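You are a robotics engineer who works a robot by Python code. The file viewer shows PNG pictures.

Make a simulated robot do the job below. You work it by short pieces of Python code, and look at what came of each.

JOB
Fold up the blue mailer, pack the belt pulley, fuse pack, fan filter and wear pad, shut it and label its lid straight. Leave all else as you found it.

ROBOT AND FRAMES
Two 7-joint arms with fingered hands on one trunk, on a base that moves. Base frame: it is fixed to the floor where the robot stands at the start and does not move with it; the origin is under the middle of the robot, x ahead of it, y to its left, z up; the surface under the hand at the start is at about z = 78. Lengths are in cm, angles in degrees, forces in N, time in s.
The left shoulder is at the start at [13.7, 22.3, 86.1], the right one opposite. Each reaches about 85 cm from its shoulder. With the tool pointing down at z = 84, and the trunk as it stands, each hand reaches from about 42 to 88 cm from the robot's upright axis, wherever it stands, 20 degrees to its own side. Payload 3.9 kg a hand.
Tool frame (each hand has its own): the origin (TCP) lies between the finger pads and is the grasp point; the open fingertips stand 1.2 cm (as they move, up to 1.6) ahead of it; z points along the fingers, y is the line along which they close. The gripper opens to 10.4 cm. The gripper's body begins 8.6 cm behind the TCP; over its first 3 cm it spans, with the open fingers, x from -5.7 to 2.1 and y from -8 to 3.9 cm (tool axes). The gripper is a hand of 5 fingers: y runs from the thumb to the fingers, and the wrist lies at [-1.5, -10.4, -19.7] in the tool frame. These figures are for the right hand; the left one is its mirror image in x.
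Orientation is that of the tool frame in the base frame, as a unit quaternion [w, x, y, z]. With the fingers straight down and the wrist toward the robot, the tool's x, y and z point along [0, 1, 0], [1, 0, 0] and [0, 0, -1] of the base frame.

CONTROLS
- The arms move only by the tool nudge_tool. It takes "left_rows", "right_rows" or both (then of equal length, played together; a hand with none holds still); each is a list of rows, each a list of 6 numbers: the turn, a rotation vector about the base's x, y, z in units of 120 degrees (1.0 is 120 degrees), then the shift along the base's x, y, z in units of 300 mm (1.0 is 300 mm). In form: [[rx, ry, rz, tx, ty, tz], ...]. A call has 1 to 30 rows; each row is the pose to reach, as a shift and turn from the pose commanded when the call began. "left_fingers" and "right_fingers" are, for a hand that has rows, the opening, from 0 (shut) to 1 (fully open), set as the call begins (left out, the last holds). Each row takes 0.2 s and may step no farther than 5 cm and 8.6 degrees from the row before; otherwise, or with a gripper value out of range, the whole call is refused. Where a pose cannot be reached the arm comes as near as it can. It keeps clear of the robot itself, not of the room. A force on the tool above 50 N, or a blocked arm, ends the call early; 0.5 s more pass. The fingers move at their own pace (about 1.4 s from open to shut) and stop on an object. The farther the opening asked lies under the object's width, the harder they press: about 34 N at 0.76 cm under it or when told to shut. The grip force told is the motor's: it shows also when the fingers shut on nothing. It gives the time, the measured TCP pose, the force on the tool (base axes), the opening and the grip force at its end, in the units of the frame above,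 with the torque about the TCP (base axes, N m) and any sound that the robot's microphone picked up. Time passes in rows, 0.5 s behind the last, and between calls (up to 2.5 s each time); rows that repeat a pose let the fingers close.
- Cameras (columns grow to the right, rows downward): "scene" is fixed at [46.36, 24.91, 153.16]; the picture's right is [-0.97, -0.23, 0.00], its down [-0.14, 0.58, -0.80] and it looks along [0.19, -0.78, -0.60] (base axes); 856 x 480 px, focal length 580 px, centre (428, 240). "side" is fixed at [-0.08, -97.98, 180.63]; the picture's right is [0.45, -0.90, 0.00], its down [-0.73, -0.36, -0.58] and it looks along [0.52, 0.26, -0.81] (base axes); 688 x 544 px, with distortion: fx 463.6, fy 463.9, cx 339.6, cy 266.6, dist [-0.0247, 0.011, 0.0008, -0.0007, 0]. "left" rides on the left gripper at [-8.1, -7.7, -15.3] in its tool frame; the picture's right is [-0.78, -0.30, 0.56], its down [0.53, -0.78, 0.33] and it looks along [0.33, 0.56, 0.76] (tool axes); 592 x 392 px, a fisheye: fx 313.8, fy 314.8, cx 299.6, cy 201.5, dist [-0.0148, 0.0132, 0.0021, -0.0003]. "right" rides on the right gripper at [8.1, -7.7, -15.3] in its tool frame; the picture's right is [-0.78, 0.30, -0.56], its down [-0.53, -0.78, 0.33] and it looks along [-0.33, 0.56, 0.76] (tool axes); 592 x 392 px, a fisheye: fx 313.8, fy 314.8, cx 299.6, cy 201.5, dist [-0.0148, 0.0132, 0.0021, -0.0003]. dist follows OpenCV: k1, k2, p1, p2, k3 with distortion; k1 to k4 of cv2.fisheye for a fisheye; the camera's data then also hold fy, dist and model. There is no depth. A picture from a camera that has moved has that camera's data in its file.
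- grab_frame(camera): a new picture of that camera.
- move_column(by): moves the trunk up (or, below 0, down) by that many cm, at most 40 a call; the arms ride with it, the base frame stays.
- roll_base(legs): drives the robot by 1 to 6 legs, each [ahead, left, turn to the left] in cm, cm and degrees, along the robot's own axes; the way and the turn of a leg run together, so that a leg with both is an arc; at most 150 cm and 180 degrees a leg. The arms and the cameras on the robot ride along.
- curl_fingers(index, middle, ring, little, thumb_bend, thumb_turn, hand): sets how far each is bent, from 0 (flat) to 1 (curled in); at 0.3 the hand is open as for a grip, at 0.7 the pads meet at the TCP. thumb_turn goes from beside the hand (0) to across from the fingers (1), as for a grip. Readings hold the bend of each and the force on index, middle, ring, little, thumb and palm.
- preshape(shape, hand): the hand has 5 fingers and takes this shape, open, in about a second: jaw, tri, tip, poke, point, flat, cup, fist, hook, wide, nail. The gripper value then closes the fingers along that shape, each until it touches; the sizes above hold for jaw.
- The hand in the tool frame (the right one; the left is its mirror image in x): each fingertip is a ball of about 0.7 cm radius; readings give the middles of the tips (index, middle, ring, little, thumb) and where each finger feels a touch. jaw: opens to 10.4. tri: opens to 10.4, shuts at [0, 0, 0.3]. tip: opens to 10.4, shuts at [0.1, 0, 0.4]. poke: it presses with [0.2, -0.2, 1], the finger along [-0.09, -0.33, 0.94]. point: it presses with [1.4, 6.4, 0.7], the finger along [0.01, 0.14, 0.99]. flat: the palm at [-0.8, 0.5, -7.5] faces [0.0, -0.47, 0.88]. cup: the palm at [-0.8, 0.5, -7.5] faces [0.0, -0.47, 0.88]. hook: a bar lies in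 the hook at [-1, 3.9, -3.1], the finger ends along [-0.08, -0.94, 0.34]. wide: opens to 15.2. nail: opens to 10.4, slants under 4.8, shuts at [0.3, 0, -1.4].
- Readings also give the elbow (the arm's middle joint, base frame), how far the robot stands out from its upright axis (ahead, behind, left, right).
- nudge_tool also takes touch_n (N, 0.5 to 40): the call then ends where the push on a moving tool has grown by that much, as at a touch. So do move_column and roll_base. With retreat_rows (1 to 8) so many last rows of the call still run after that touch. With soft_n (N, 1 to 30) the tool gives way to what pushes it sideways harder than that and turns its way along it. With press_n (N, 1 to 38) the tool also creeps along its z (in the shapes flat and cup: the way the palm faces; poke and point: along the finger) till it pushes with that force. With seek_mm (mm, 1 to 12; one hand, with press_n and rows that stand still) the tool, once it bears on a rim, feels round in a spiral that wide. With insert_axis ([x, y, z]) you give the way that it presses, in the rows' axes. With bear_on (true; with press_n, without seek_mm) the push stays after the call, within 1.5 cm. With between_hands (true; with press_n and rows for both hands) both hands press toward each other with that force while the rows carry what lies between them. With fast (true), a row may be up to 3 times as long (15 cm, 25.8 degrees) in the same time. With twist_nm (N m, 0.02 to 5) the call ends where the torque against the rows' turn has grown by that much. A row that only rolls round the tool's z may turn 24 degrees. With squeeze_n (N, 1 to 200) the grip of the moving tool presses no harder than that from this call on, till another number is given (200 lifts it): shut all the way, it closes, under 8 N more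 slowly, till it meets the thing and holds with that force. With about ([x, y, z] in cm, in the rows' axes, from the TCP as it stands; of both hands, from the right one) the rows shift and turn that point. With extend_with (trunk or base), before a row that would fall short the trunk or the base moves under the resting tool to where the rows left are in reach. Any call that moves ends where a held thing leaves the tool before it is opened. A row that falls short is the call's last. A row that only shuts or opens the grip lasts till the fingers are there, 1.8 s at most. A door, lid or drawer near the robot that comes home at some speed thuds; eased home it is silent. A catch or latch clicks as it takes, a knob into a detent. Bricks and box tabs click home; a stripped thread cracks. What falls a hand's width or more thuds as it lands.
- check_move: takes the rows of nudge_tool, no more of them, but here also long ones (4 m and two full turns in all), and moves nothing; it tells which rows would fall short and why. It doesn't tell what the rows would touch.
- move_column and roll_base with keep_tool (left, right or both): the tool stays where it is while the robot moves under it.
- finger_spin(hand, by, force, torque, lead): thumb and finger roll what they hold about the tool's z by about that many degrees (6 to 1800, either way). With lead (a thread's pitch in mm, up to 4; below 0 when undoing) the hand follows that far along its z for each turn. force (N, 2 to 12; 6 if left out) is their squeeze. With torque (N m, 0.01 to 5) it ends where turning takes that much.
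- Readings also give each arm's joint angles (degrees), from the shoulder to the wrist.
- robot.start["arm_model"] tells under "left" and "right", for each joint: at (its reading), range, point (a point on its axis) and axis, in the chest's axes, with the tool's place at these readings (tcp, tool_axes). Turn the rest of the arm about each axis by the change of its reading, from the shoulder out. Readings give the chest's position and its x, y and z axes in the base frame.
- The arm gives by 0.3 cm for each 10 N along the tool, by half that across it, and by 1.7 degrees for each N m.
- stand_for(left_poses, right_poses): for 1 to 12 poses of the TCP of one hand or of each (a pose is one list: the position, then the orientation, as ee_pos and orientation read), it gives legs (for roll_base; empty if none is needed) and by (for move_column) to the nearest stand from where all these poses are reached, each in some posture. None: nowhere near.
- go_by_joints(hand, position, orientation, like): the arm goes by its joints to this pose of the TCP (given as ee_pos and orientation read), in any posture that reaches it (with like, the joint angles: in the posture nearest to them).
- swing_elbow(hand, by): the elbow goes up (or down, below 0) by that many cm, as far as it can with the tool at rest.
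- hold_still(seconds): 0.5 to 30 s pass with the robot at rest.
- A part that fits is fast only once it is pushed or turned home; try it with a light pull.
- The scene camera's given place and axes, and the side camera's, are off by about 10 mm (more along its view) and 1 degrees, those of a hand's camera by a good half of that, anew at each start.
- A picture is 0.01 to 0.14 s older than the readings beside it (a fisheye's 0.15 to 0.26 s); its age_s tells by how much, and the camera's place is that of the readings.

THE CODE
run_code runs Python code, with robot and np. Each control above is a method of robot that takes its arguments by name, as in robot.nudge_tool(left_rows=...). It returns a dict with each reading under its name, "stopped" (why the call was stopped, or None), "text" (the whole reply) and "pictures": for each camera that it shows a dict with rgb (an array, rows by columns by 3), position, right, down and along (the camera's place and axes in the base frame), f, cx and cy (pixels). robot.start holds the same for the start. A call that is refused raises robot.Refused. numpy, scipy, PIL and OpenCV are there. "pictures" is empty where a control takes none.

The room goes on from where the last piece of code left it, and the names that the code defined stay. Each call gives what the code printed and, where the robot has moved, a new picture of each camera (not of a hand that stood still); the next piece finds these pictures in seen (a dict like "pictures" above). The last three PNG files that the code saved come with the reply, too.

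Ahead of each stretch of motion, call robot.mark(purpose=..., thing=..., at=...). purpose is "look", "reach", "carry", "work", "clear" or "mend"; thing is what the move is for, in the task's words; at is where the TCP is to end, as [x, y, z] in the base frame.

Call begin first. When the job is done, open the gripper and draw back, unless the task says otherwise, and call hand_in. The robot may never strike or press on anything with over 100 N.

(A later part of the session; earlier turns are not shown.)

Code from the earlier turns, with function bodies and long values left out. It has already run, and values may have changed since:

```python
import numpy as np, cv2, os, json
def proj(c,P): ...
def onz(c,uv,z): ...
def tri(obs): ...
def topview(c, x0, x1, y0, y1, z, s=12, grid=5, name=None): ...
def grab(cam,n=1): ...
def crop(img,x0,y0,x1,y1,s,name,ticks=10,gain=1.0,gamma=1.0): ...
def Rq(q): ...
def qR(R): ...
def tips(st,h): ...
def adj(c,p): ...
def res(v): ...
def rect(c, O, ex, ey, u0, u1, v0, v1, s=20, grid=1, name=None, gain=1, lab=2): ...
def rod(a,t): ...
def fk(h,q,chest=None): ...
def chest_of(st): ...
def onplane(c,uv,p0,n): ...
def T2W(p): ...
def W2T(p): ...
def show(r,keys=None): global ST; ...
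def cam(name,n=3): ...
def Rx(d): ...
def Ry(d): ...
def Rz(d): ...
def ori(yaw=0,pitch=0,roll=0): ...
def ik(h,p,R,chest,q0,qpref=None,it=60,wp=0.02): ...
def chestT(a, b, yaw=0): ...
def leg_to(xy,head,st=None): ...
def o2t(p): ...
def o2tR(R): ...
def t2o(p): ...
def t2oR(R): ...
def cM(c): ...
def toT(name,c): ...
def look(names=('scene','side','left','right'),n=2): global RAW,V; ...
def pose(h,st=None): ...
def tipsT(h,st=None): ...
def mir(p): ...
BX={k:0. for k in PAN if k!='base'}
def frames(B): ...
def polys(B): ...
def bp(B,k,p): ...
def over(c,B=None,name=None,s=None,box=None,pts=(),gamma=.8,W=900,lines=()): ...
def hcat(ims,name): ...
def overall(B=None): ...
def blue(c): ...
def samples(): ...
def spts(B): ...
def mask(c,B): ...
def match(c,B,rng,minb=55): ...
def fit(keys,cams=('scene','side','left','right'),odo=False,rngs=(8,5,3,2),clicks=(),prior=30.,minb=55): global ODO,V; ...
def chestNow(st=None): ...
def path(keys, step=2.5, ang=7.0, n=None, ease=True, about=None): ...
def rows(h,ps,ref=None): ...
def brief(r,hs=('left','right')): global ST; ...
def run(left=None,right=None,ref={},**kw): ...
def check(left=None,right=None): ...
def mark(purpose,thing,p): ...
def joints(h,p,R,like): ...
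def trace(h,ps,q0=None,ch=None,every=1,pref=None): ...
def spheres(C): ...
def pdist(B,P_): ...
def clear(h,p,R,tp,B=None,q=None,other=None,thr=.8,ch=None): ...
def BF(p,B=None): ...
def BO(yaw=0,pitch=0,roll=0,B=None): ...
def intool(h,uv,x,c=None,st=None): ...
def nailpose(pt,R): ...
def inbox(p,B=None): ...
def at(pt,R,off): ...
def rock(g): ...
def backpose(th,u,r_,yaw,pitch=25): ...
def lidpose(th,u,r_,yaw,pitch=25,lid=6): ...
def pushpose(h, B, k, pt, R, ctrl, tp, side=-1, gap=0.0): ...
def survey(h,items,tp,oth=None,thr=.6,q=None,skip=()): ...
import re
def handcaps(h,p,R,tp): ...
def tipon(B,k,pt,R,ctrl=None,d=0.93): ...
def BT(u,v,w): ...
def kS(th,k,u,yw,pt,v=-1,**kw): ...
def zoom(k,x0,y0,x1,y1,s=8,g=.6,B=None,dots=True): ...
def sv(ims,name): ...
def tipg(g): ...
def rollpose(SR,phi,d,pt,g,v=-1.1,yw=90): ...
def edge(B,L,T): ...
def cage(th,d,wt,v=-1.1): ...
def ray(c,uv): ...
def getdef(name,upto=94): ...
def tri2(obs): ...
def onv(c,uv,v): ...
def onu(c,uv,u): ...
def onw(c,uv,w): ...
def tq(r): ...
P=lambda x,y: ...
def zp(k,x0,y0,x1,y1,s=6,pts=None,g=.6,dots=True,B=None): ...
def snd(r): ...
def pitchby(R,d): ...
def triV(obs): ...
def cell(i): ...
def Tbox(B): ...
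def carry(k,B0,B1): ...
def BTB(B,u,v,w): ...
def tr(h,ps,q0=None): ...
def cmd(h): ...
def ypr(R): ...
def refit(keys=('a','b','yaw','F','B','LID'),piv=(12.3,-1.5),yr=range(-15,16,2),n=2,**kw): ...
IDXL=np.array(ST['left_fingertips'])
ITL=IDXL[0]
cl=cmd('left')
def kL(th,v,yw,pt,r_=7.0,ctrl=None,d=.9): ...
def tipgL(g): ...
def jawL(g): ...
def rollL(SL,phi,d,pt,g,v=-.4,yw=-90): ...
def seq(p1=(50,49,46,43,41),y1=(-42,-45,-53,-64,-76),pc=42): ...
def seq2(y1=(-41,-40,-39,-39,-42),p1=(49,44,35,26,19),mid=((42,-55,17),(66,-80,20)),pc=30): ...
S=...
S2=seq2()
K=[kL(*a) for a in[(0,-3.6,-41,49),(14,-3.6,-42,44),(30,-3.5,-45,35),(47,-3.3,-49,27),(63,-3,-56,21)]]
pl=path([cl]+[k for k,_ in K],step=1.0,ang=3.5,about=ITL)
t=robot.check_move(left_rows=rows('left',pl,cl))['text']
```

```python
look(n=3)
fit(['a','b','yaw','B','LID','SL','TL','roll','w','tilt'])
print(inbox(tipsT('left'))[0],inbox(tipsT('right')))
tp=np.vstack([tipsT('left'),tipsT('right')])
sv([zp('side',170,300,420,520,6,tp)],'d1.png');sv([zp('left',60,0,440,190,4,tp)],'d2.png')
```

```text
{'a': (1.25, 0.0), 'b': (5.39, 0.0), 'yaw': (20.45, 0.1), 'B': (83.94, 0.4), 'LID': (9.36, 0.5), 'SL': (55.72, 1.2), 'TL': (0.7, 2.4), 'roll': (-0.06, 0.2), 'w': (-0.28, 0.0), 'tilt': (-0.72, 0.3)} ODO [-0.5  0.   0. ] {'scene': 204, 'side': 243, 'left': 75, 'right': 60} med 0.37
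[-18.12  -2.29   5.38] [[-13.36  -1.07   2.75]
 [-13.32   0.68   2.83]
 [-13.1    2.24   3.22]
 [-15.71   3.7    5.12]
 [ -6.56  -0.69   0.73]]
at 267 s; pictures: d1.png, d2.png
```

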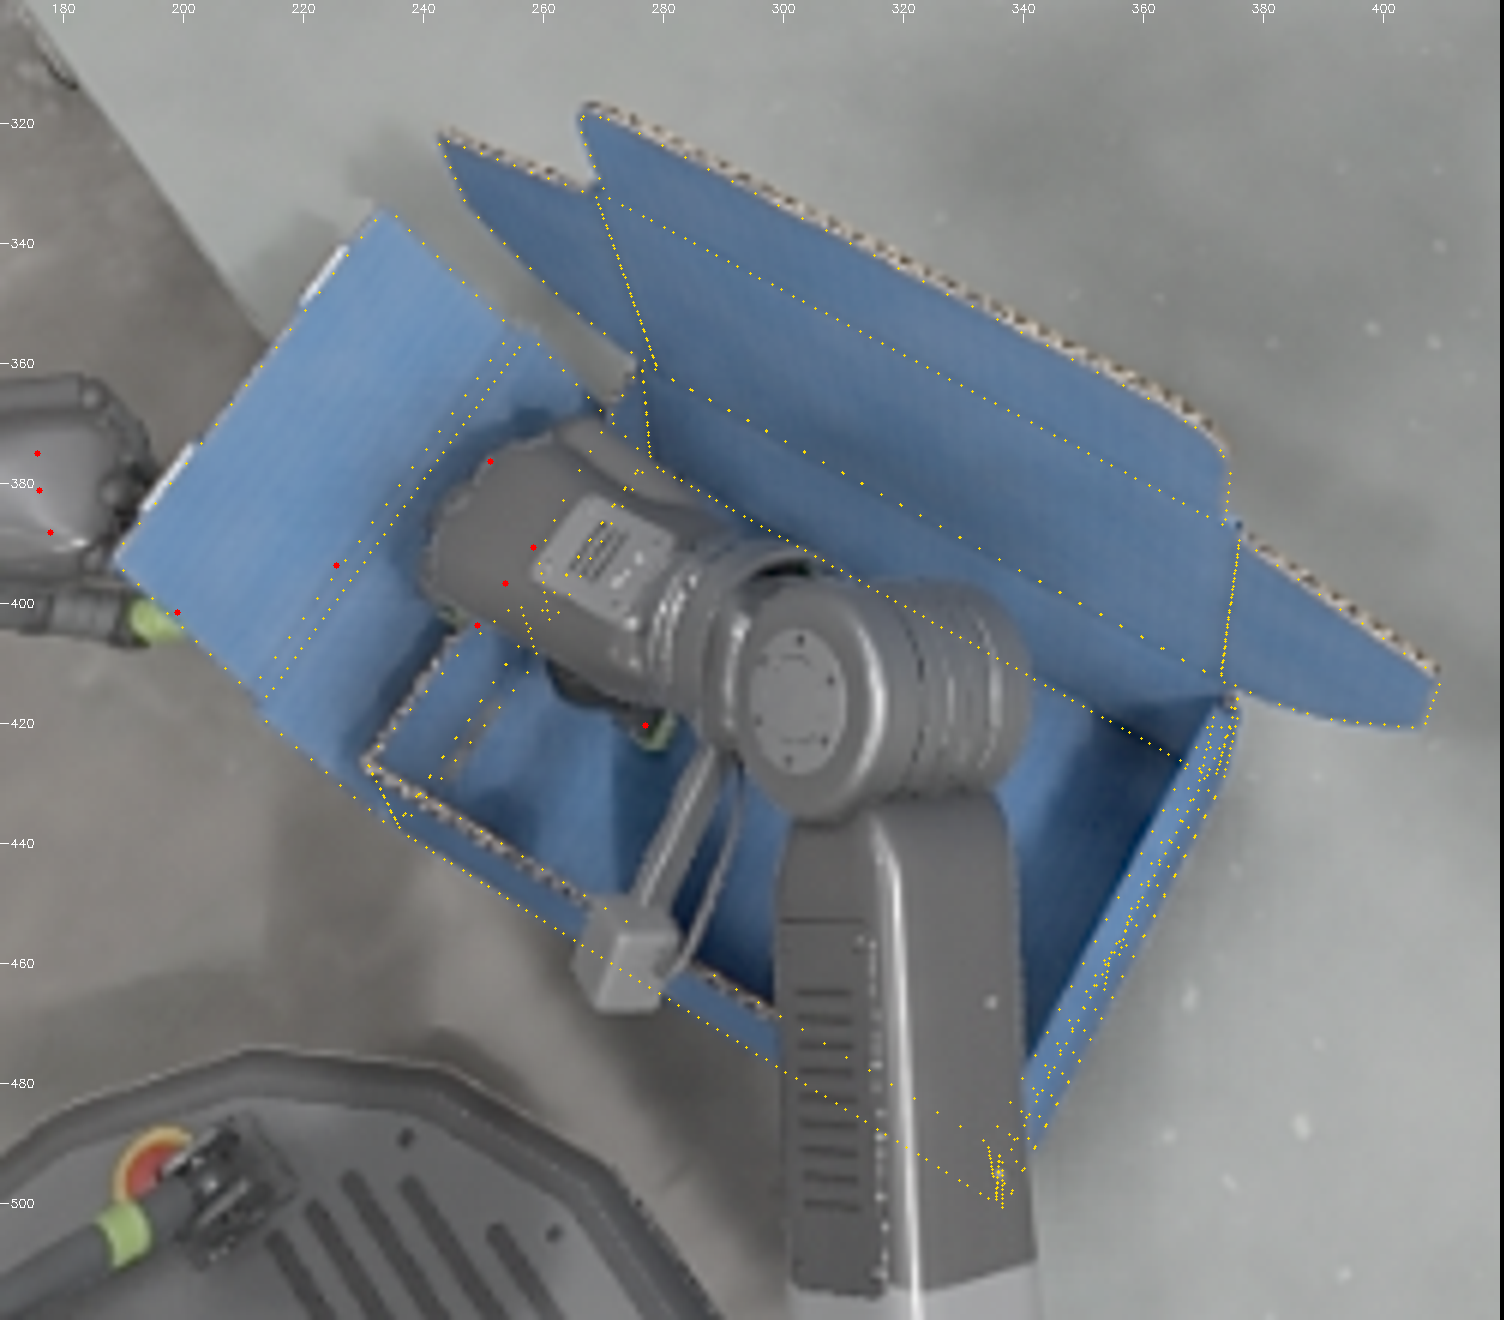

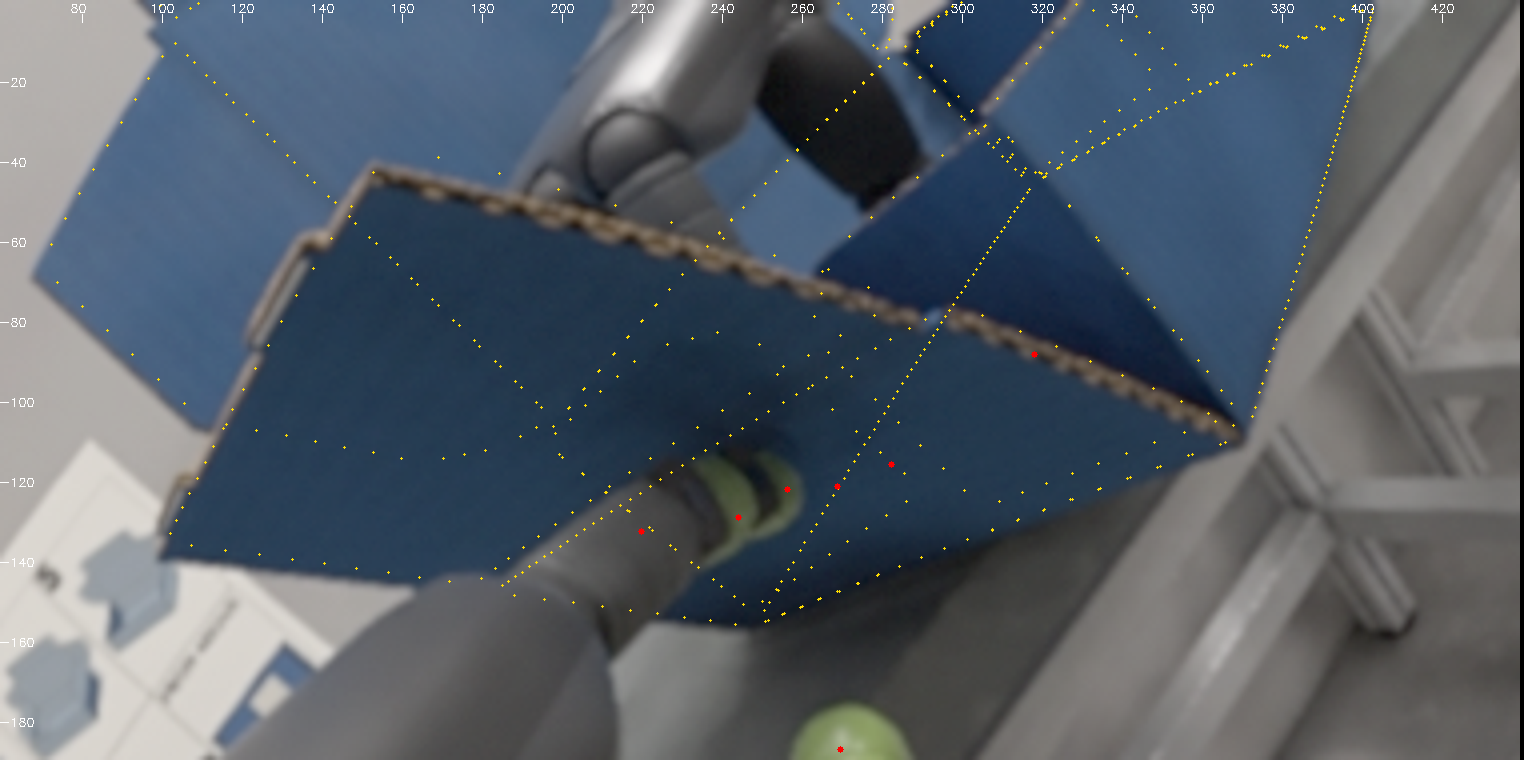

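```python
BX.update(w=0,tilt=0,roll=0,TL=0,SL=52,EFL=90,EBL=90)
cl=cmd('left');cr=cmd('right');print(inbox(cl[0]+cl[1]@ITL),ypr(cl[1]),inbox(cr[0]),ypr(cr[1]))
kE=kL(37,-2.2,-66,19)[0];kE2=kL(37,-2.0,-72,18)[0]
TR_=np.array(ST['right_fingertips']);TH=TR_[4]
c0=inbox(cr[0])
kRr=[cr,(BT(c0[0]-.35,c0[1],c0[2]+2.2),cr[1]),(BT(c0[0]-.2,c0[1],c0[2]+6.6),BO(89,20)),(BT(c0[0]+4,c0[1],c0[2]+7.2),BO(88,19)),at(BT(4.8,0,4.5),BO(86,17),TH),at(BT(5.6,0,1.5),BO(85,16),TH)]
pr=path(kRr,step=2.3,ang=5);pr=[cr]*2+pr;n=len(pr)
pl=path([cl,kE],n=4,about=ITL)+path([kE,kE2],n=n-4,about=ITL)
Bq=dict(BX,SL=38,EFL=86,EBL=80)
survey('right',[(i,k,Bq) for i,k in enumerate(pr)][3:],TR_,thr=.5)
survey('left',[(i,k,Bq) for i,k in enumerate(pl)][3::4],IDXL,thr=.5)
print(robot.check_move(left_rows=rows('left',pl,cl),right_rows=rows('right',pr,cr))['text'][:100])
S=[kE2]+[k for k,_ in seq2(mid=((42,-72,17),(66,-84,20)))[6:]]
print(robot.check_move(left_rows=rows('left',path([cl]+S,n=30,ease=False),cl))['text'].split('left fingertips')[0])
```

```text
[-17.28  -3.22   6.33] [-43.1  24.    5.5] [-12.66  -0.39   2.65] [106.6  20.4   3. ]
3 [ 42.  12. -51.  96.  85. -73. -50.] 0.0 elb [ 28. -10.  12.] wr [ 4.  8. 21.] {'f0/EFL': 0.0, 'f2/EBL': -0.7, 'f1/EBL': -0.4}
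4 [ 46.  13. -52.  98.  87. -73. -48.] 0.0 elb [28. -9. 14.] wr [ 4.  8. 24.] {}
5 [ 48.  15. -53.  99.  88. -73. -47.] 0.0 elb [29. -8. 14.] wr [ 5.  8. 25.] {}
6 [ 49.  19. -53. 100.  91. -73. -48.] 0.0 elb [31. -8. 15.] wr [ 7.  8. 25.] {}
7 [ 49.  22. -52. 100.  93. -73. -50.] 0.0 elb [33. -8. 16.] wr [ 9.  9. 25.] {}
8 [ 49.  25. -52.  99.  95. -73. -53.] 0.0 elb [34. -8. 16.] wr [11. 10. 25.] {}
9 [ 49.  27. -52.  98.  97. -73. -56.] 0.0 elb [35. -9. 17.] wr [13. 11. 23.] {}
10 [ 49.  28. -53.  96.  97. -73. -58.] 0.0 elb [36. -9. 17.] wr [14. 11. 22.] {}
11 [ 48.  29. -54.  95.  97. -71. -61.] 0.0 elb [ 36. -10.  16.] wr [15. 11. 21.] {}
12 [ 47.  29. -55.  94.  96. -70. -62.] 0.0 elb [ 36. -10.  16.] wr [15. 11. 19.] {'th/base': 0.5}
3 [  47.   87. -107.  133.  -62.  -18.  111.] 0.0 elb [-55. -28.  33.] wr [-35. -19.  13.] {'f0/SL': 0.3, 'f0/TL': 0.4}
7 [  43.   88. -100.  132.  -65.  -13.  113.] 0.0 elb [-56. -29.  34.] wr [-36. -18.  13.] {'f0/SL': 0.3, 'f0/TL': 0.4}
11 [ 40.  88. -95. 131. -70.  -8. 119.] 0.0 elb [-56. -29.  34.] wr [-36. -16.  14.] {'f0/SL': 0.3, 'f0/TL': 0.4}
every row is in reach
left fingertips at the last pose, as now bent (base frame): [[19.9, -59.9, 81.
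left hand would fall short: row 29, 30 (row 29: joint 2, 5 at its end (1 is at the shoulder); short by 0.3 cm and 4.0 degrees; another posture of the arm reaches the last pose; with extend_with the robot looks for a place from which the rows are in reach)
at 267 s; pictures: scene, side
```

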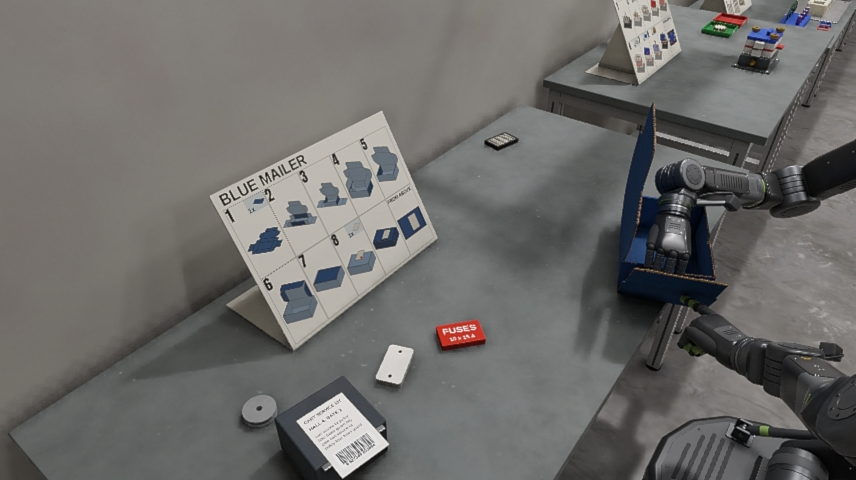

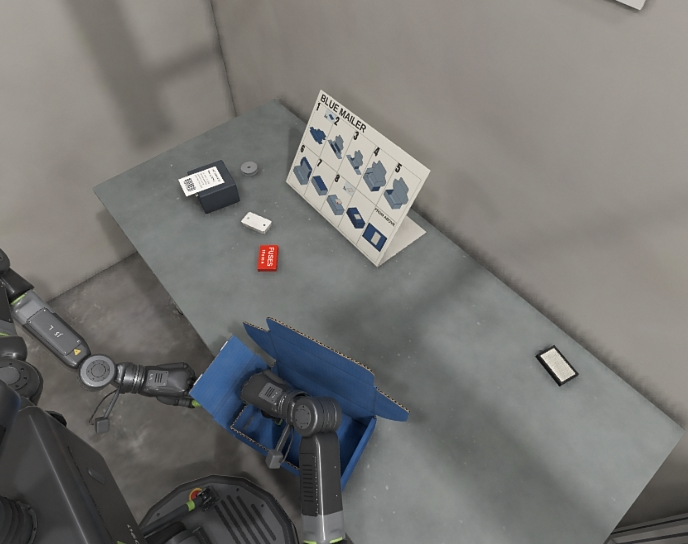

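```python
def cmd(h,exact=False):
    t=robot.check_move(**{h+'_rows':[[0.,0,0,0,0,0]]})['text']
    m=re.search(h+r' fingertips at the last pose[^:]*: (\[\[.*?\]\])',t);tc=o2t(np.array(json.loads(m.group(1))))
    p,R=pose(h);D=tc-tipsT(h);d=np.median(D,axis=0)
    if exact: print('tip offsets',D.round(2))
    return (p+(d if np.linalg.norm(d)>.18 else 0),R)
cl=cmd('left',True);cr=cmd('right',True);print(ST['left_fingertips'],ypr(cl[1]),ypr(cr[1]),cr[0])
def seq3(e=(-66,19),e2=(-72,18),c1=(-84,20),pc=30,yw=-90):
    S=[kL(37,-2.2,*e),kL(37,-2,*e2),kL(66,-2,*c1,12.5)]
    S+=[rollL(72,20,4.3,min(pc-4,c1[1]+8),1.,yw=yw)[:2],rollL(72,62,4.5,pc,.58,yw=yw)[:2],rollL(72,97,4.5,pc+2,.58,yw=yw)[:2]]
    for u,w,pt,g in[(-8.15,9.6,pc+2,.58),(-7.8,8.3,27,.43),(-8,6.15,17,.43),(-9.7,4.5,6,.23),(-11.2,3.8,0,.05),(-11.2,3.8,-15,.05)]: S.append((at(BT(u,-.4,w),BO(yw,pt),tipgL(g)),BX))
    return S
for kw in [dict(),dict(e=(-62,15),e2=(-68,12),c1=(-84,12)),dict(e=(-62,14),e2=(-80,11),c1=(-90,14)),dict(e=(-60,14),e2=(-66,10),c1=(-90,6)),dict(e=(-58,16),e2=(-60,14),c1=(-86,8),pc=26)]:
    S=[k for k,_ in seq3(**kw)];ps=path([cl]+S,n=30,ease=False)
    print(kw,robot.check_move(left_rows=rows('left',ps,cl))['text'].split('left fingertips')[0][:200])
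    e,Q=tr('left',path([cl]+S,n=72,ease=False));print(round(e,1));print(Q[::9].round())
```

```text
tip offsets [[ 0.83 -0.3   0.34]
 [ 0.05  0.02 -0.03]
 [ 0.1   0.03 -0.05]
 [ 0.07  0.08 -0.02]
 [ 0.08  0.02 -0.06]]
tip offsets [[ 0.07  0.16 -0.23]
 [ 0.06  0.11 -0.21]
 [-0.05  0.12 -0.3 ]
 [ 0.53  0.38 -0.6 ]
 [ 0.08  0.12 -0.31]]
[[-0.77, 9.31, -2.13], [0.98, -0.67, -5.66], [2.38, -0.89, -6.3], [3.67, -0.94, -6.7], [-1.66, 3.08, -2.68]] [-37.8  20.8   0.2] [108.   19.4  -0.5] [-10.53   0.55   2.59]
{} left hand would fall short: row 27, 28, 29, 30 (row 27: joint 2, 5 at its end (1 is at the shoulder); short by 0.3 cm and 5.0 degrees; another posture of the arm reaches the last pose; with extend_wit
2.3
[[  49.   86. -112.  139.  -55.  -29.  104.]
 [  36.   89.  -88.  130.  -97.   -4.  145.]
 [ -44.  131.  -19.  132. -103.  -38.  168.]
 [ -41.  142.  -17.  134. -103.  -47.  171.]
 [ -47.  134.    1.  133.  -98.  -36.  171.]
 [ -63.  135.   17.  129.  -88.  -34.  161.]
 [ -65.  138.   27.  129.  -51.  -17.  133.]
 [ -60.  146.   27.  129.    7.  -13.   88.]]
{'e': (-62, 15), 'e2': (-68, 12), 'c1': (-84, 12)} every row is in reach

0.0
[[  49.   86. -112.  140.  -51.  -30.  100.]
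 [  41.   91.  -89.  136.   12.  -10.   41.]
 [  36.   96.  -67.  136.  107.  -20.  -49.]
 [  42.   91.  -64.  136.  113.  -25.  -50.]
 [  39.   80.  -62.  134.  110.  -19.  -50.]
 [  35.   69.  -62.  129.   98.  -16.  -43.]
 [  42.   60.  -64.  129.   66.  -36.   -9.]
 [  49.   53.  -66.  129.   62.  -59.    0.]]
{'e': (-62, 14), 'e2': (-80, 11), 'c1': (-90, 14)} left hand would fall short: row 27, 28, 29, 30 (row 27: joint 2, 5 at its end (1 is at the shoulder); short by 0.4 cm and 5.0 degrees; another posture of the arm reaches the last pose; with extend_wit
0.0
[[  49.   87. -112.  140.  -50.  -30.   99.]
 [  42.   90.  -90.  133.   26.   -7.   25.]
 [  45.   91.  -81.  130.  113.  -19.  -60.]
 [  51.   93.  -76.  132.  124.  -26.  -65.]
 [  49.   84.  -72.  134.  117.  -19.  -55.]
 [  39.   72.  -67.  130.  110.  -14.  -54.]
 [  47.   62.  -71.  129.   67.  -30.   -8.]
 [  53.   54.  -72.  129.   62.  -54.    2.]]
{'e': (-60, 14), 'e2': (-66, 10), 'c1': (-90, 6)} every row is in reach

0.0
[[  49.   86. -112.  140.  -50.  -31.   99.]
 [  42.   91.  -89.  138.   21.  -14.   33.]
 [  45.   93.  -69.  135.  100.  -31.  -40.]
 [  49.   90.  -64.  137.  104.  -34.  -38.]
 [  44.   81.  -65.  135.  104.  -22.  -41.]
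 [  35.   70.  -63.  129.  102.  -15.  -47.]
 [  43.   61.  -65.  129.   67.  -34.   -9.]
 [  50.   53.  -67.  129.   62.  -57.    0.]]
{'e': (-58, 16), 'e2': (-60, 14), 'c1': (-86, 8), 'pc': 26} every row is in reach

0.0
[[  48.   86. -113.  140.  -52.  -32.  101.]
 [  39.   92.  -87.  139.    5.  -13.   50.]
 [  28.   96.  -54.  136.  102.  -26.  -41.]
 [  33.   90.  -50.  137.  105.  -30.  -39.]
 [  32.   78.  -51.  135.   97.  -26.  -34.]
 [  30.   67.  -54.  131.   86.  -24.  -30.]
 [  35.   58.  -55.  129.   67.  -41.  -12.]
 [  44.   51.  -60.  129.   61.  -62.   -2.]]
at 267 s; pictures: scene, side
```

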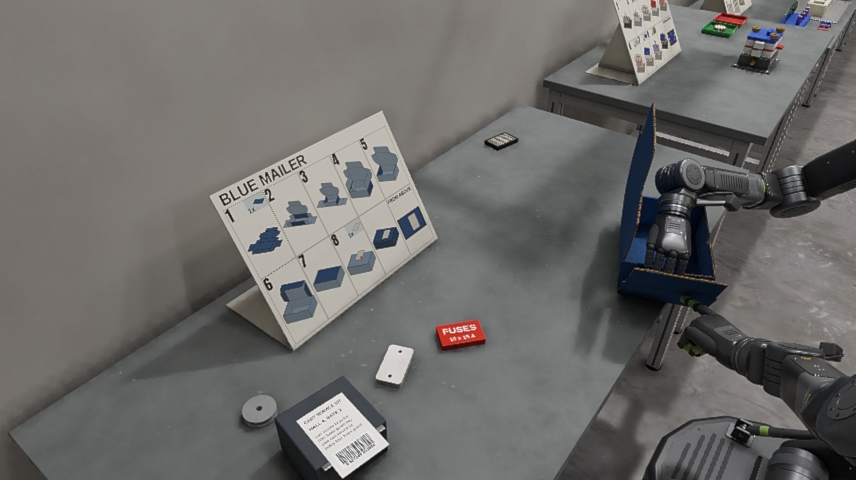

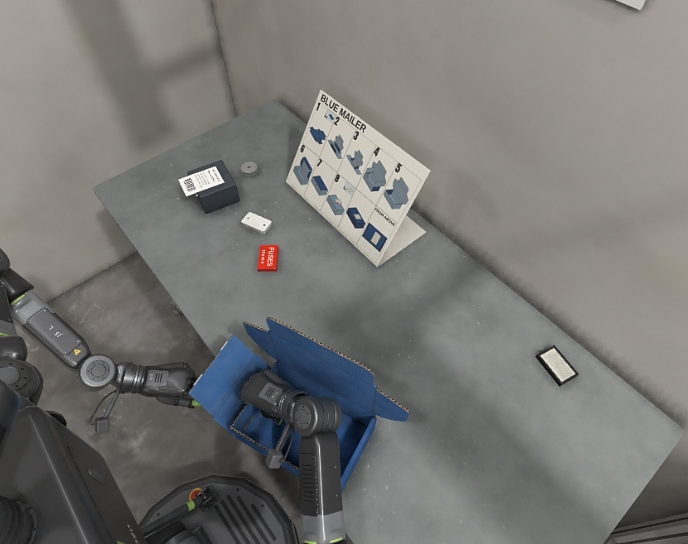

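```python
kE=kL(37,-2.4,-58,17)[0]
c0=inbox(cr[0])
kRr=[cr,(BT(c0[0]-.35,c0[1],c0[2]+2.2),cr[1]),(BT(c0[0]-.2,c0[1],c0[2]+6.8),BO(88,20)),(BT(c0[0]+4,c0[1],c0[2]+7.4),BO(88,19)),at(BT(5.0,0,4.5),BO(86,17),TH),at(BT(6.0,0,1.6),BO(85,16),TH)]
pr=path(kRr,step=2.3,ang=5);pr=[cr]*2+pr;n=len(pr)
pl=path([cl,kE],n=4,about=ITL)
mark('reach','base of the blue mailer (to hold it down)',pr[-1][0])
r=run(left=pl,right=pr,ref={'left':cl,'right':cr});snd(r)
BX.update(SL=34,EFL=86,EBL=78)
refit(yr=range(-4,7,2),piv=(0,0),keys=('a','b','yaw','B','LID','SL','roll'));overall()
print(inbox(tipsT('left'))[0],inbox(tipsT('right')),r['right_bend'])
```

```text
t 268.2 stopped: stopped in row 4 (right hand): the held thing left the tool; the commanded pose is now the measured one | ["left joints allow a turn about the tool's z of: [230.0, -20.0]", "right joints allow a turn about the tool's z of: [110.0, -150.0]", 'stopped in row 4 (right hand): the held thing left the tool; the commanded pose is now the measured one']
left p [-20.83  -9.03  -0.62] y [0.57 0.75 0.33] z [ 0.2   0.26 -0.94] F [-1.85 -1.01 -1.9 ] open 5.26 ff [2.1, 0.0, 0.0, 0.1, 0.0, 0.1] q [  53.   86. -117.  140.  -52.  -32.  102.] elb [-55. -28.  33.]
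right p [-10.53   0.6    2.93] y [-0.9  -0.29  0.32] z [-0.31 -0.1  -0.95] F [1.08 0.03 2.  ] open 5.43 ff [0.7, 1.0, 0.2, 0.1, 1.4, 0.1] q [ 39.  12. -51.  95.  80. -73. -54.] elb [ 28. -11.  11.]
['stopped in row 4 (right hand): the held thing left the tool; the commanded pose is now the measured one']
{'a': (2.16, 0.0), 'b': (5.72, 0.0), 'yaw': (21.34, 0.1), 'B': (81.96, 0.5), 'LID': (11.43, 0.6), 'SL': (39.52, 0.4), 'roll': (-0.51, 0.2)} ODO [-0.5  0.   0. ] {'scene': 175, 'side': 233, 'left': 37, 'right': 40} med 0.6
[-18.74  -2.52   5.2 ] [[-14.08  -0.72   2.83]
 [-14.15   1.04   2.86]
 [-13.96   2.6    3.28]
 [-15.41   4.1    4.56]
 [ -7.48  -0.56   0.85]] [0.71, 0.71, 0.71, 0.55, 0.28, 0.97]
at 268 s; pictures: scene, left, side, a.png, b.png
```

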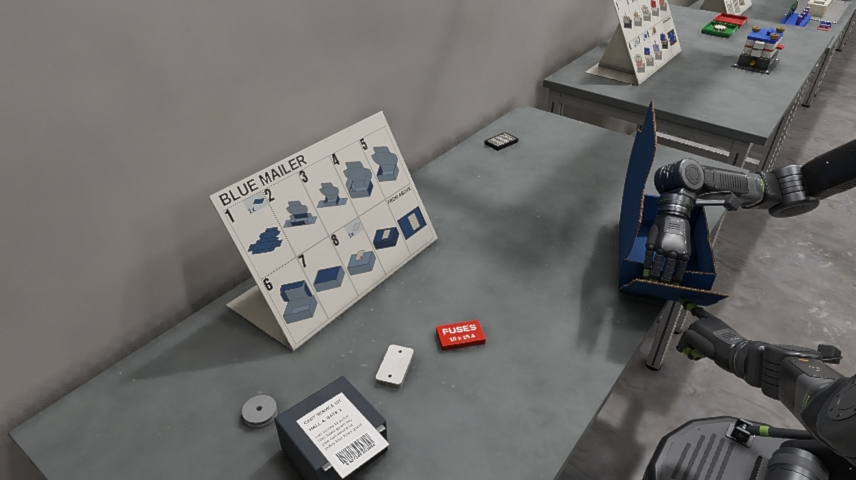

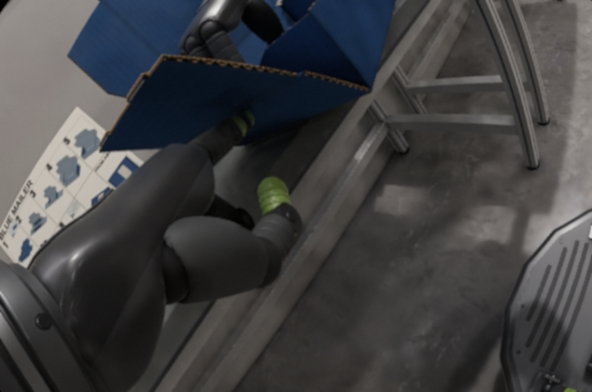

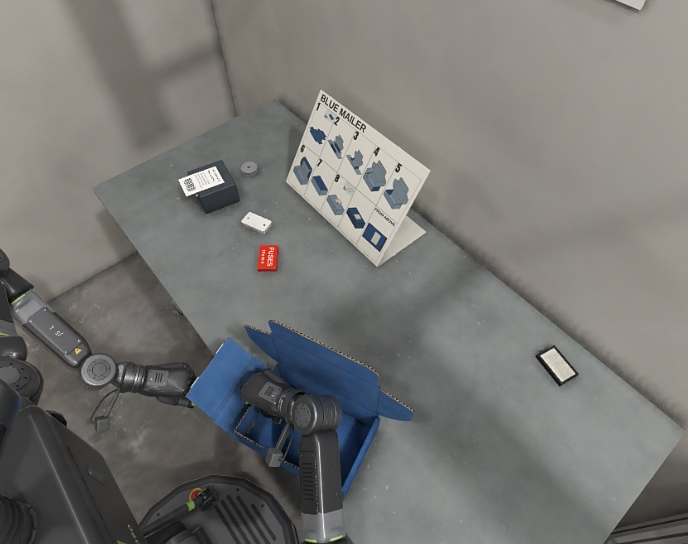

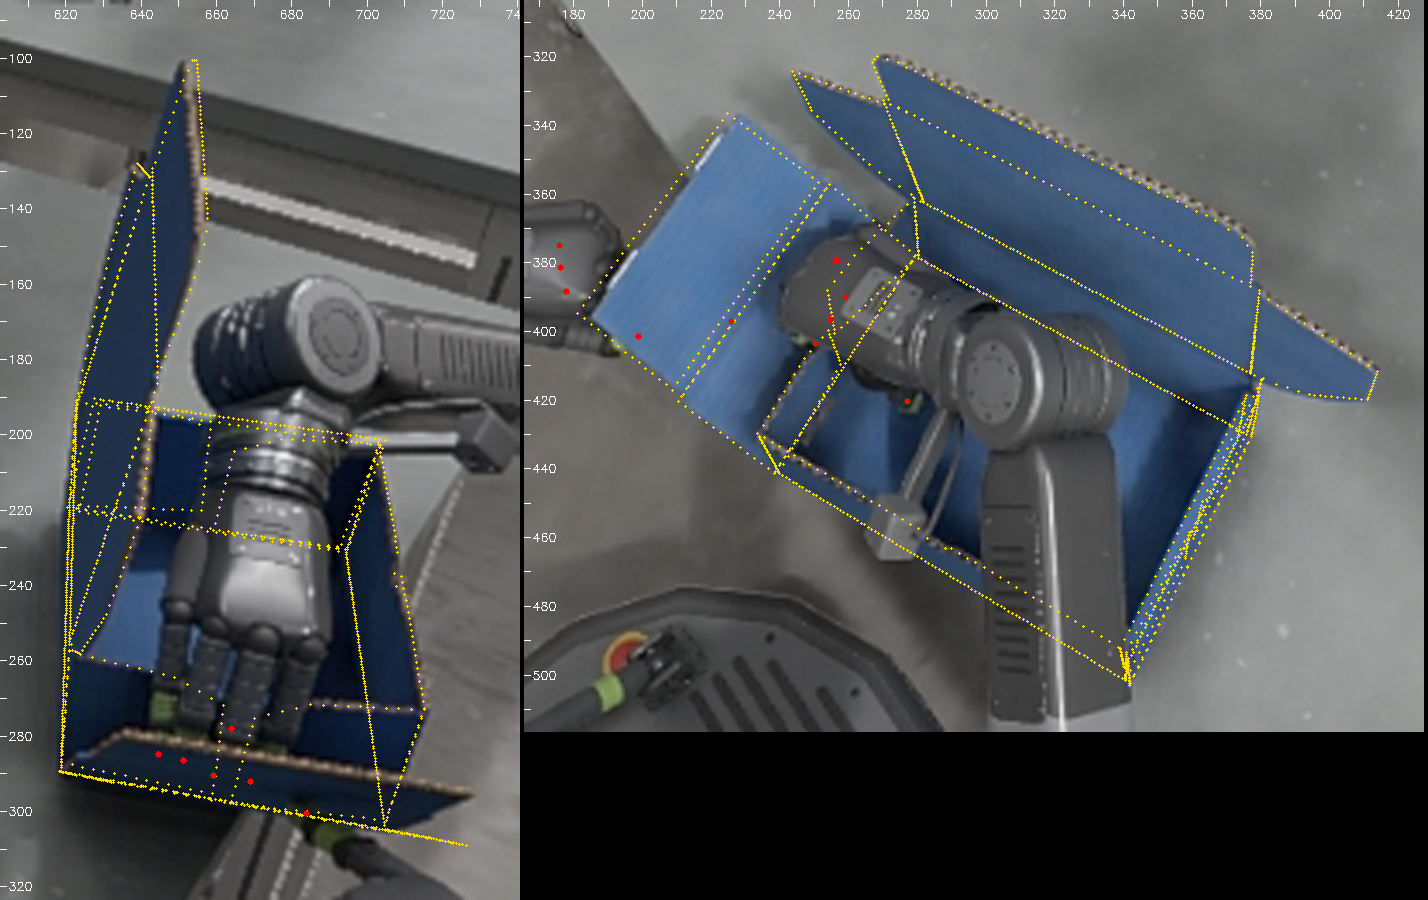

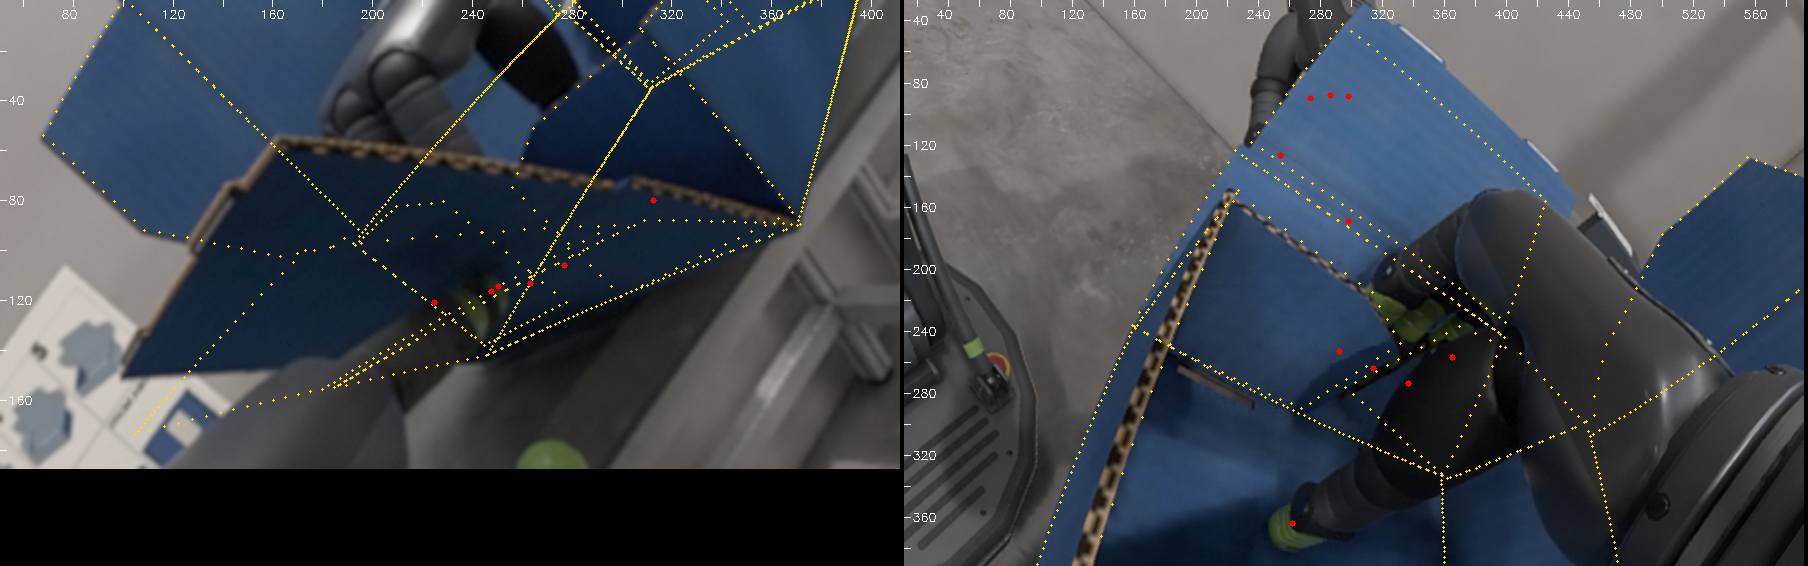

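```python
BX.update(SL=48,roll=0,B=84,LID=9);fit(['a','b','yaw','B','LID','SL'])
cl=cmd('left');cr=cmd('right');print(inbox(tipsT('left'))[0],inbox(cr[0]))
kE=kL(35,-2.4,-59,17)[0]
c0=inbox(cr[0])
kRr=[cr,(BT(c0[0]+.1,c0[1],c0[2]+2.2),cr[1]),(BT(c0[0]+.3,c0[1],c0[2]+6.6),BO(87,20)),(BT(c0[0]+4.5,c0[1],c0[2]+7.2),BO(87,19)),at(BT(5.0,0,4.5),BO(85,17),TH),at(BT(6.0,0,1.6),BO(84,16),TH)]
pr=path(kRr,step=2.3,ang=5);pr=[cr]*2+pr;n=len(pr)
pl=path([cl,kE],n=3,about=ITL)
r=run(left=pl,right=pr,ref={'left':cl,'right':cr});snd(r)
BX.update(SL=34,EFL=86,EBL=78)
refit(yr=range(-4,7,2),piv=(0,0),keys=('a','b','yaw','B','LID','SL','roll'));overall()
print(inbox(tipsT('left'))[0],inbox(tipsT('right')),r['right_bend'])
```

```text
{'a': (2.11, 0.0), 'b': (5.73, 0.0), 'yaw': (21.58, 0.1), 'B': (82.69, 0.5), 'LID': (10.54, 0.6), 'SL': (46.52, 0.3)} ODO [-0.5  0.   0. ] {'scene': 162, 'side': 243, 'left': 54, 'right': 62} med 0.52
[-18.7   -2.46   5.2 ] [-13.64  -0.11   2.93]
t 269.5 stopped: stopped in row 5 (right hand): the held thing left the tool; the commanded pose is now the measured one | ["left joints allow a turn about the tool's z of: [30.0, -30.0]", "right joints allow a turn about the tool's z of: [110.0, -150.0]", 'stopped in row 5 (right hand): the held thing left the tool; the commanded pose is now the measured one']
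left p [-20.63  -9.65  -1.92] y [0.58 0.76 0.3 ] z [ 0.19  0.23 -0.95] F [0.51 0.33 0.  ] open 5.26 ff [0.4, 0.0, 0.0, 0.0, 0.1, 0.0] q [  52.   84. -118.  139.  -49.  -33.   99.] elb [-55. -27.  32.]
right p [-10.57   0.56   3.74] y [-0.9  -0.29  0.33] z [-0.31 -0.1  -0.94] F [-0.64 -0.28  0.4 ] open 5.44 ff [0.0, 0.0, 0.0, 0.0, 0.0, 0.0] q [ 39.  12. -51.  96.  81. -73. -53.] elb [ 28. -11.  11.]
['stopped in row 5 (right hand): the held thing left the tool; the commanded pose is now the measured one']
{'a': (3.84, 0.0), 'b': (6.21, 0.0), 'yaw': (24.63, 0.1), 'B': (83.94, 0.5), 'LID': (8.96, 0.6), 'SL': (26.57, 0.4), 'roll': (0.89, 0.2)} ODO [-0.5  0.   0. ] {'scene': 179, 'side': 285, 'left': 7, 'right': 38} med 0.59
[-20.45  -1.85   3.72] [[-16.02   0.3    3.55]
 [-15.85   2.09   3.67]
 [-15.56   3.59   4.02]
 [-17.16   5.16   5.46]
 [ -9.37   0.07   1.53]] [0.71, 0.71, 0.71, 0.55, 0.34, 0.97]
at 272 s; pictures: scene, right, left, side, a.png, b.png
```

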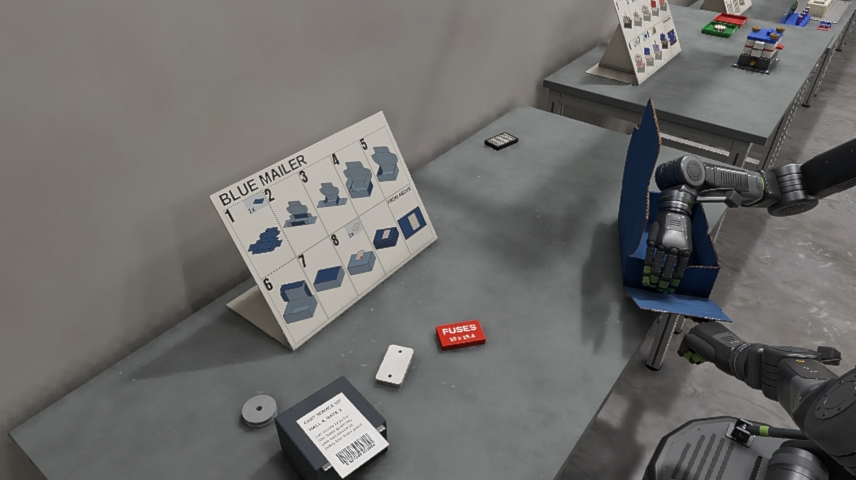

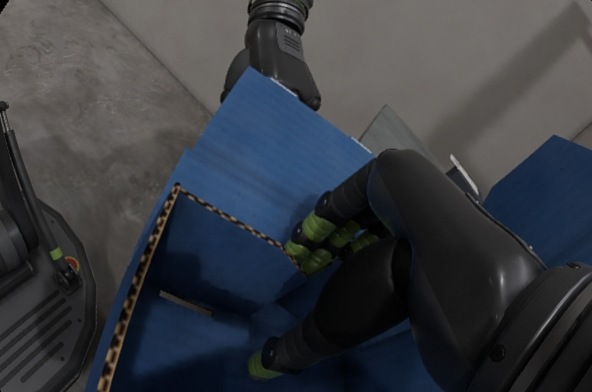

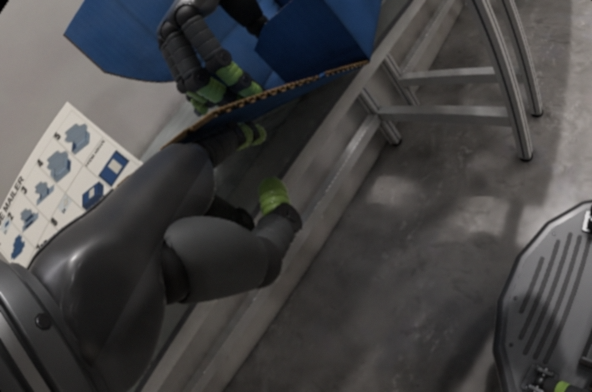

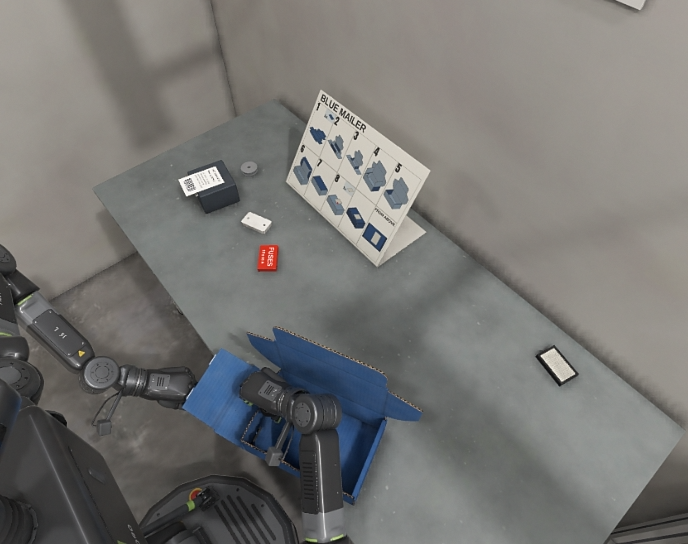

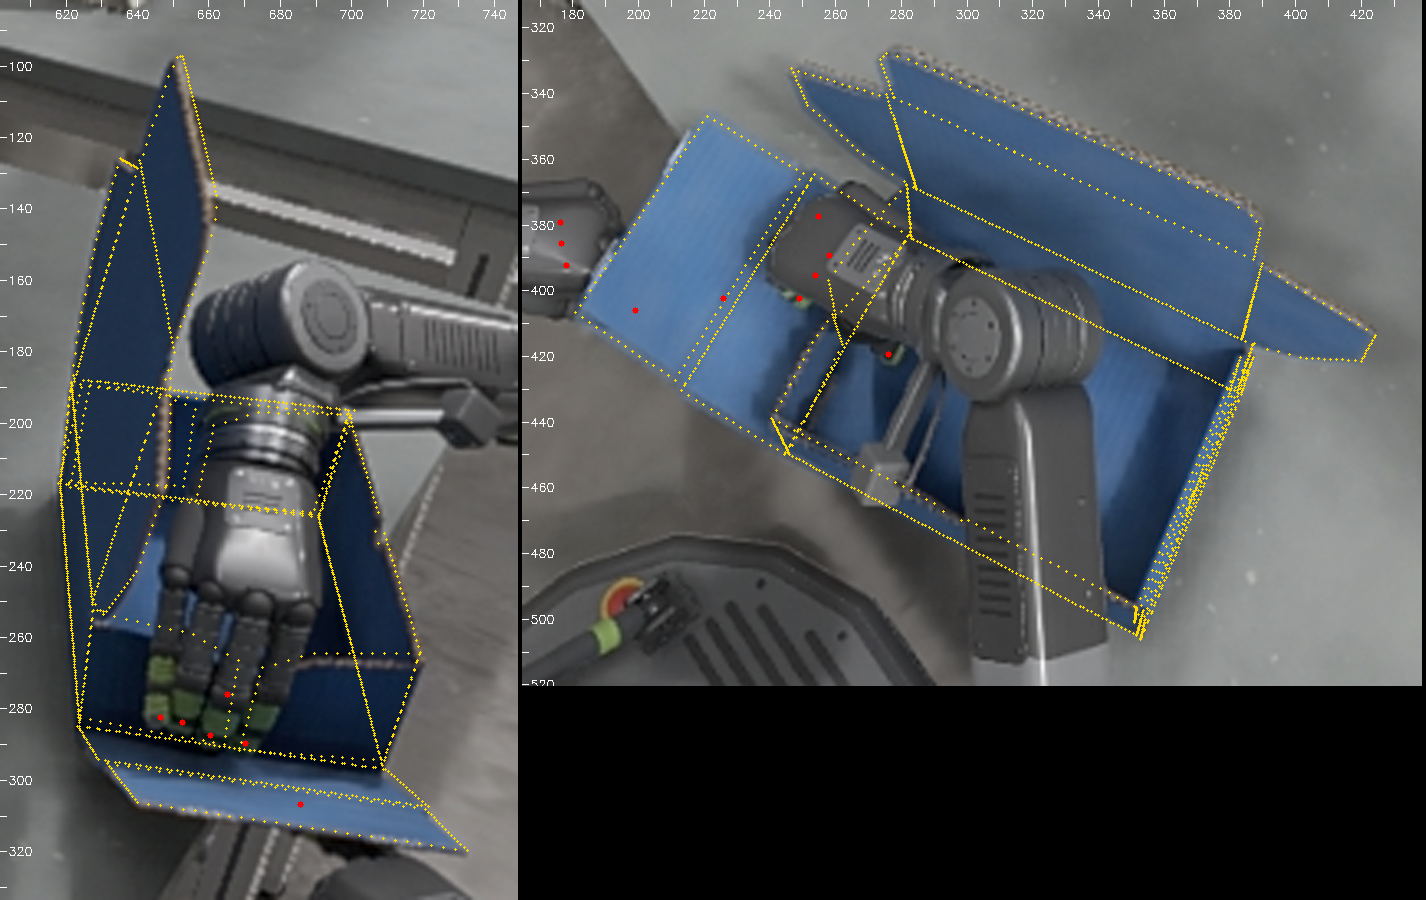

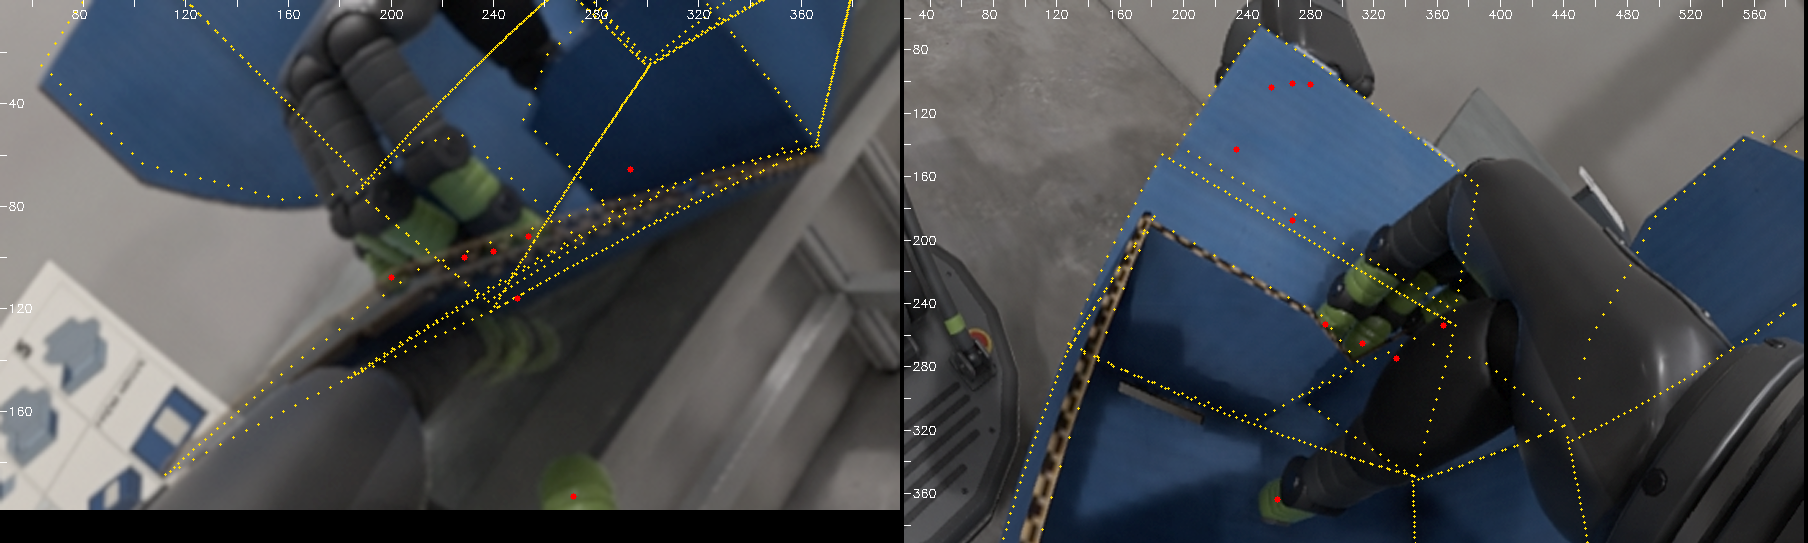

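```python
look(n=3);BX.update(roll=0,EFL=80,EBL=74);fit(['a','b','yaw','F','B','LID','SL'])
cr=cmd('right');c0=inbox(cr[0]);print(c0,ypr(cr[1]))
kRr=[cr,(BT(c0[0]-.1,c0[1],c0[2]+3),cr[1]),(BT(c0[0]+.6,c0[1]-.3,c0[2]+6.2),BO(84,19)),(BT(c0[0]+6,c0[1]-1,c0[2]+6.4),BO(83,14)),(BT(.5,-.3,6.5),BO(82,8)),(BT(2.6,-.2,3.8),BO(82,6))]
pr=path(kRr,step=2.6,ang=5)
survey('right',[(i,k,BX) for i,k in enumerate(pr)],ST['right_fingertips'],thr=.7)
mark('reach','base of the blue mailer (to hold it down)',BT(2.8,0,1.3))
r=run(right=pr,ref={'right':cr});snd(r)
refit(yr=[0],piv=(0,0),keys=('a','b','yaw','F','B','LID','SL'));overall()
print(inbox(tipsT('left'))[0],inbox(tipsT('right')),r['right_bend'])
```

```text
{'a': (3.88, 0.0), 'b': (6.24, 0.0), 'yaw': (24.68, 0.1), 'F': (94.01, 0.4), 'B': (83.75, 0.5), 'LID': (9.27, 0.6), 'SL': (27.53, 0.2)} ODO [-0.5  0.   0. ] {'scene': 164, 'side': 279, 'left': 17, 'right': 41} med 0.5
[-15.49   0.87   3.74] [108.1  19.3  -0.2]
0 [ 41.  13. -52.  96.  83. -72. -52.] 0.0 elb [ 28. -10.  12.] wr [ 4.  7. 20.] {}
1 [ 45.  14. -53.  99.  85. -73. -48.] 0.0 elb [28. -9. 13.] wr [ 4.  7. 23.] {}
2 [ 48.  15. -53. 101.  87. -73. -45.] 0.0 elb [29. -8. 15.] wr [ 5.  7. 25.] {}
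3 [ 50.  19. -54. 102.  89. -73. -45.] 0.0 elb [31. -7. 16.] wr [ 7.  7. 26.] {}
4 [ 52.  22. -54. 103.  91. -74. -45.] 0.0 elb [33. -7. 17.] wr [ 9.  8. 27.] {}
5 [ 53.  26. -55. 103.  93. -75. -47.] 0.0 elb [35. -7. 18.] wr [11.  9. 27.] {}
6 [ 54.  29. -55. 102.  95. -75. -50.] 0.0 elb [36. -8. 19.] wr [13. 10. 26.] {}
7 [ 54.  31. -56. 100.  96. -75. -53.] 0.0 elb [38. -8. 19.] wr [15. 11. 26.] {}
8 [ 55.  33. -57.  98.  97. -75. -56.] 0.0 elb [39. -9. 20.] wr [16. 11. 25.] {}
9 [ 55.  34. -59.  96.  96. -75. -59.] 0.0 elb [39. -9. 20.] wr [17. 12. 23.] {}
10 [ 55.  35. -60.  94.  96. -74. -61.] 0.0 elb [39. -9. 20.] wr [18. 12. 22.] {}
t 274.3 stopped: None | ["right joints allow a turn about the tool's z of: [130.0, -140.0]"]
right p [6.42 7.37 3.82] y [-0.95 -0.29  0.1 ] z [-0.1  -0.03 -0.99] F [-0.03  0.32 -0.4 ] open 5.43 ff [0.0, 0.1, 0.0, 0.1, 0.1, 0.0] q [ 45.  28. -44.  95.  86. -85. -61.] elb [ 36. -11.  15.]
[]
{'a': (4.36, 0.0), 'b': (6.5, 0.0), 'yaw': (24.92, 0.1), 'F': (95.45, 0.3), 'B': (83.06, 0.4), 'LID': (10.1, 0.5), 'SL': (27.52, 0.2)} ODO [-0.5  0.   0. ] {'scene': 165, 'side': 195, 'left': 38, 'right': 105} med 0.4
[-21.42  -0.57   3.8 ] [[ 1.71 -0.64  3.52]
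 [ 1.9   1.14  3.63]
 [ 2.15  2.65  3.99]
 [ 0.31  4.3   4.98]
 [ 8.64 -1.08  3.09]] [0.71, 0.71, 0.71, 0.55, 0.34, 0.97]
at 275 s; pictures: scene, right, side, a.png, b.png
```

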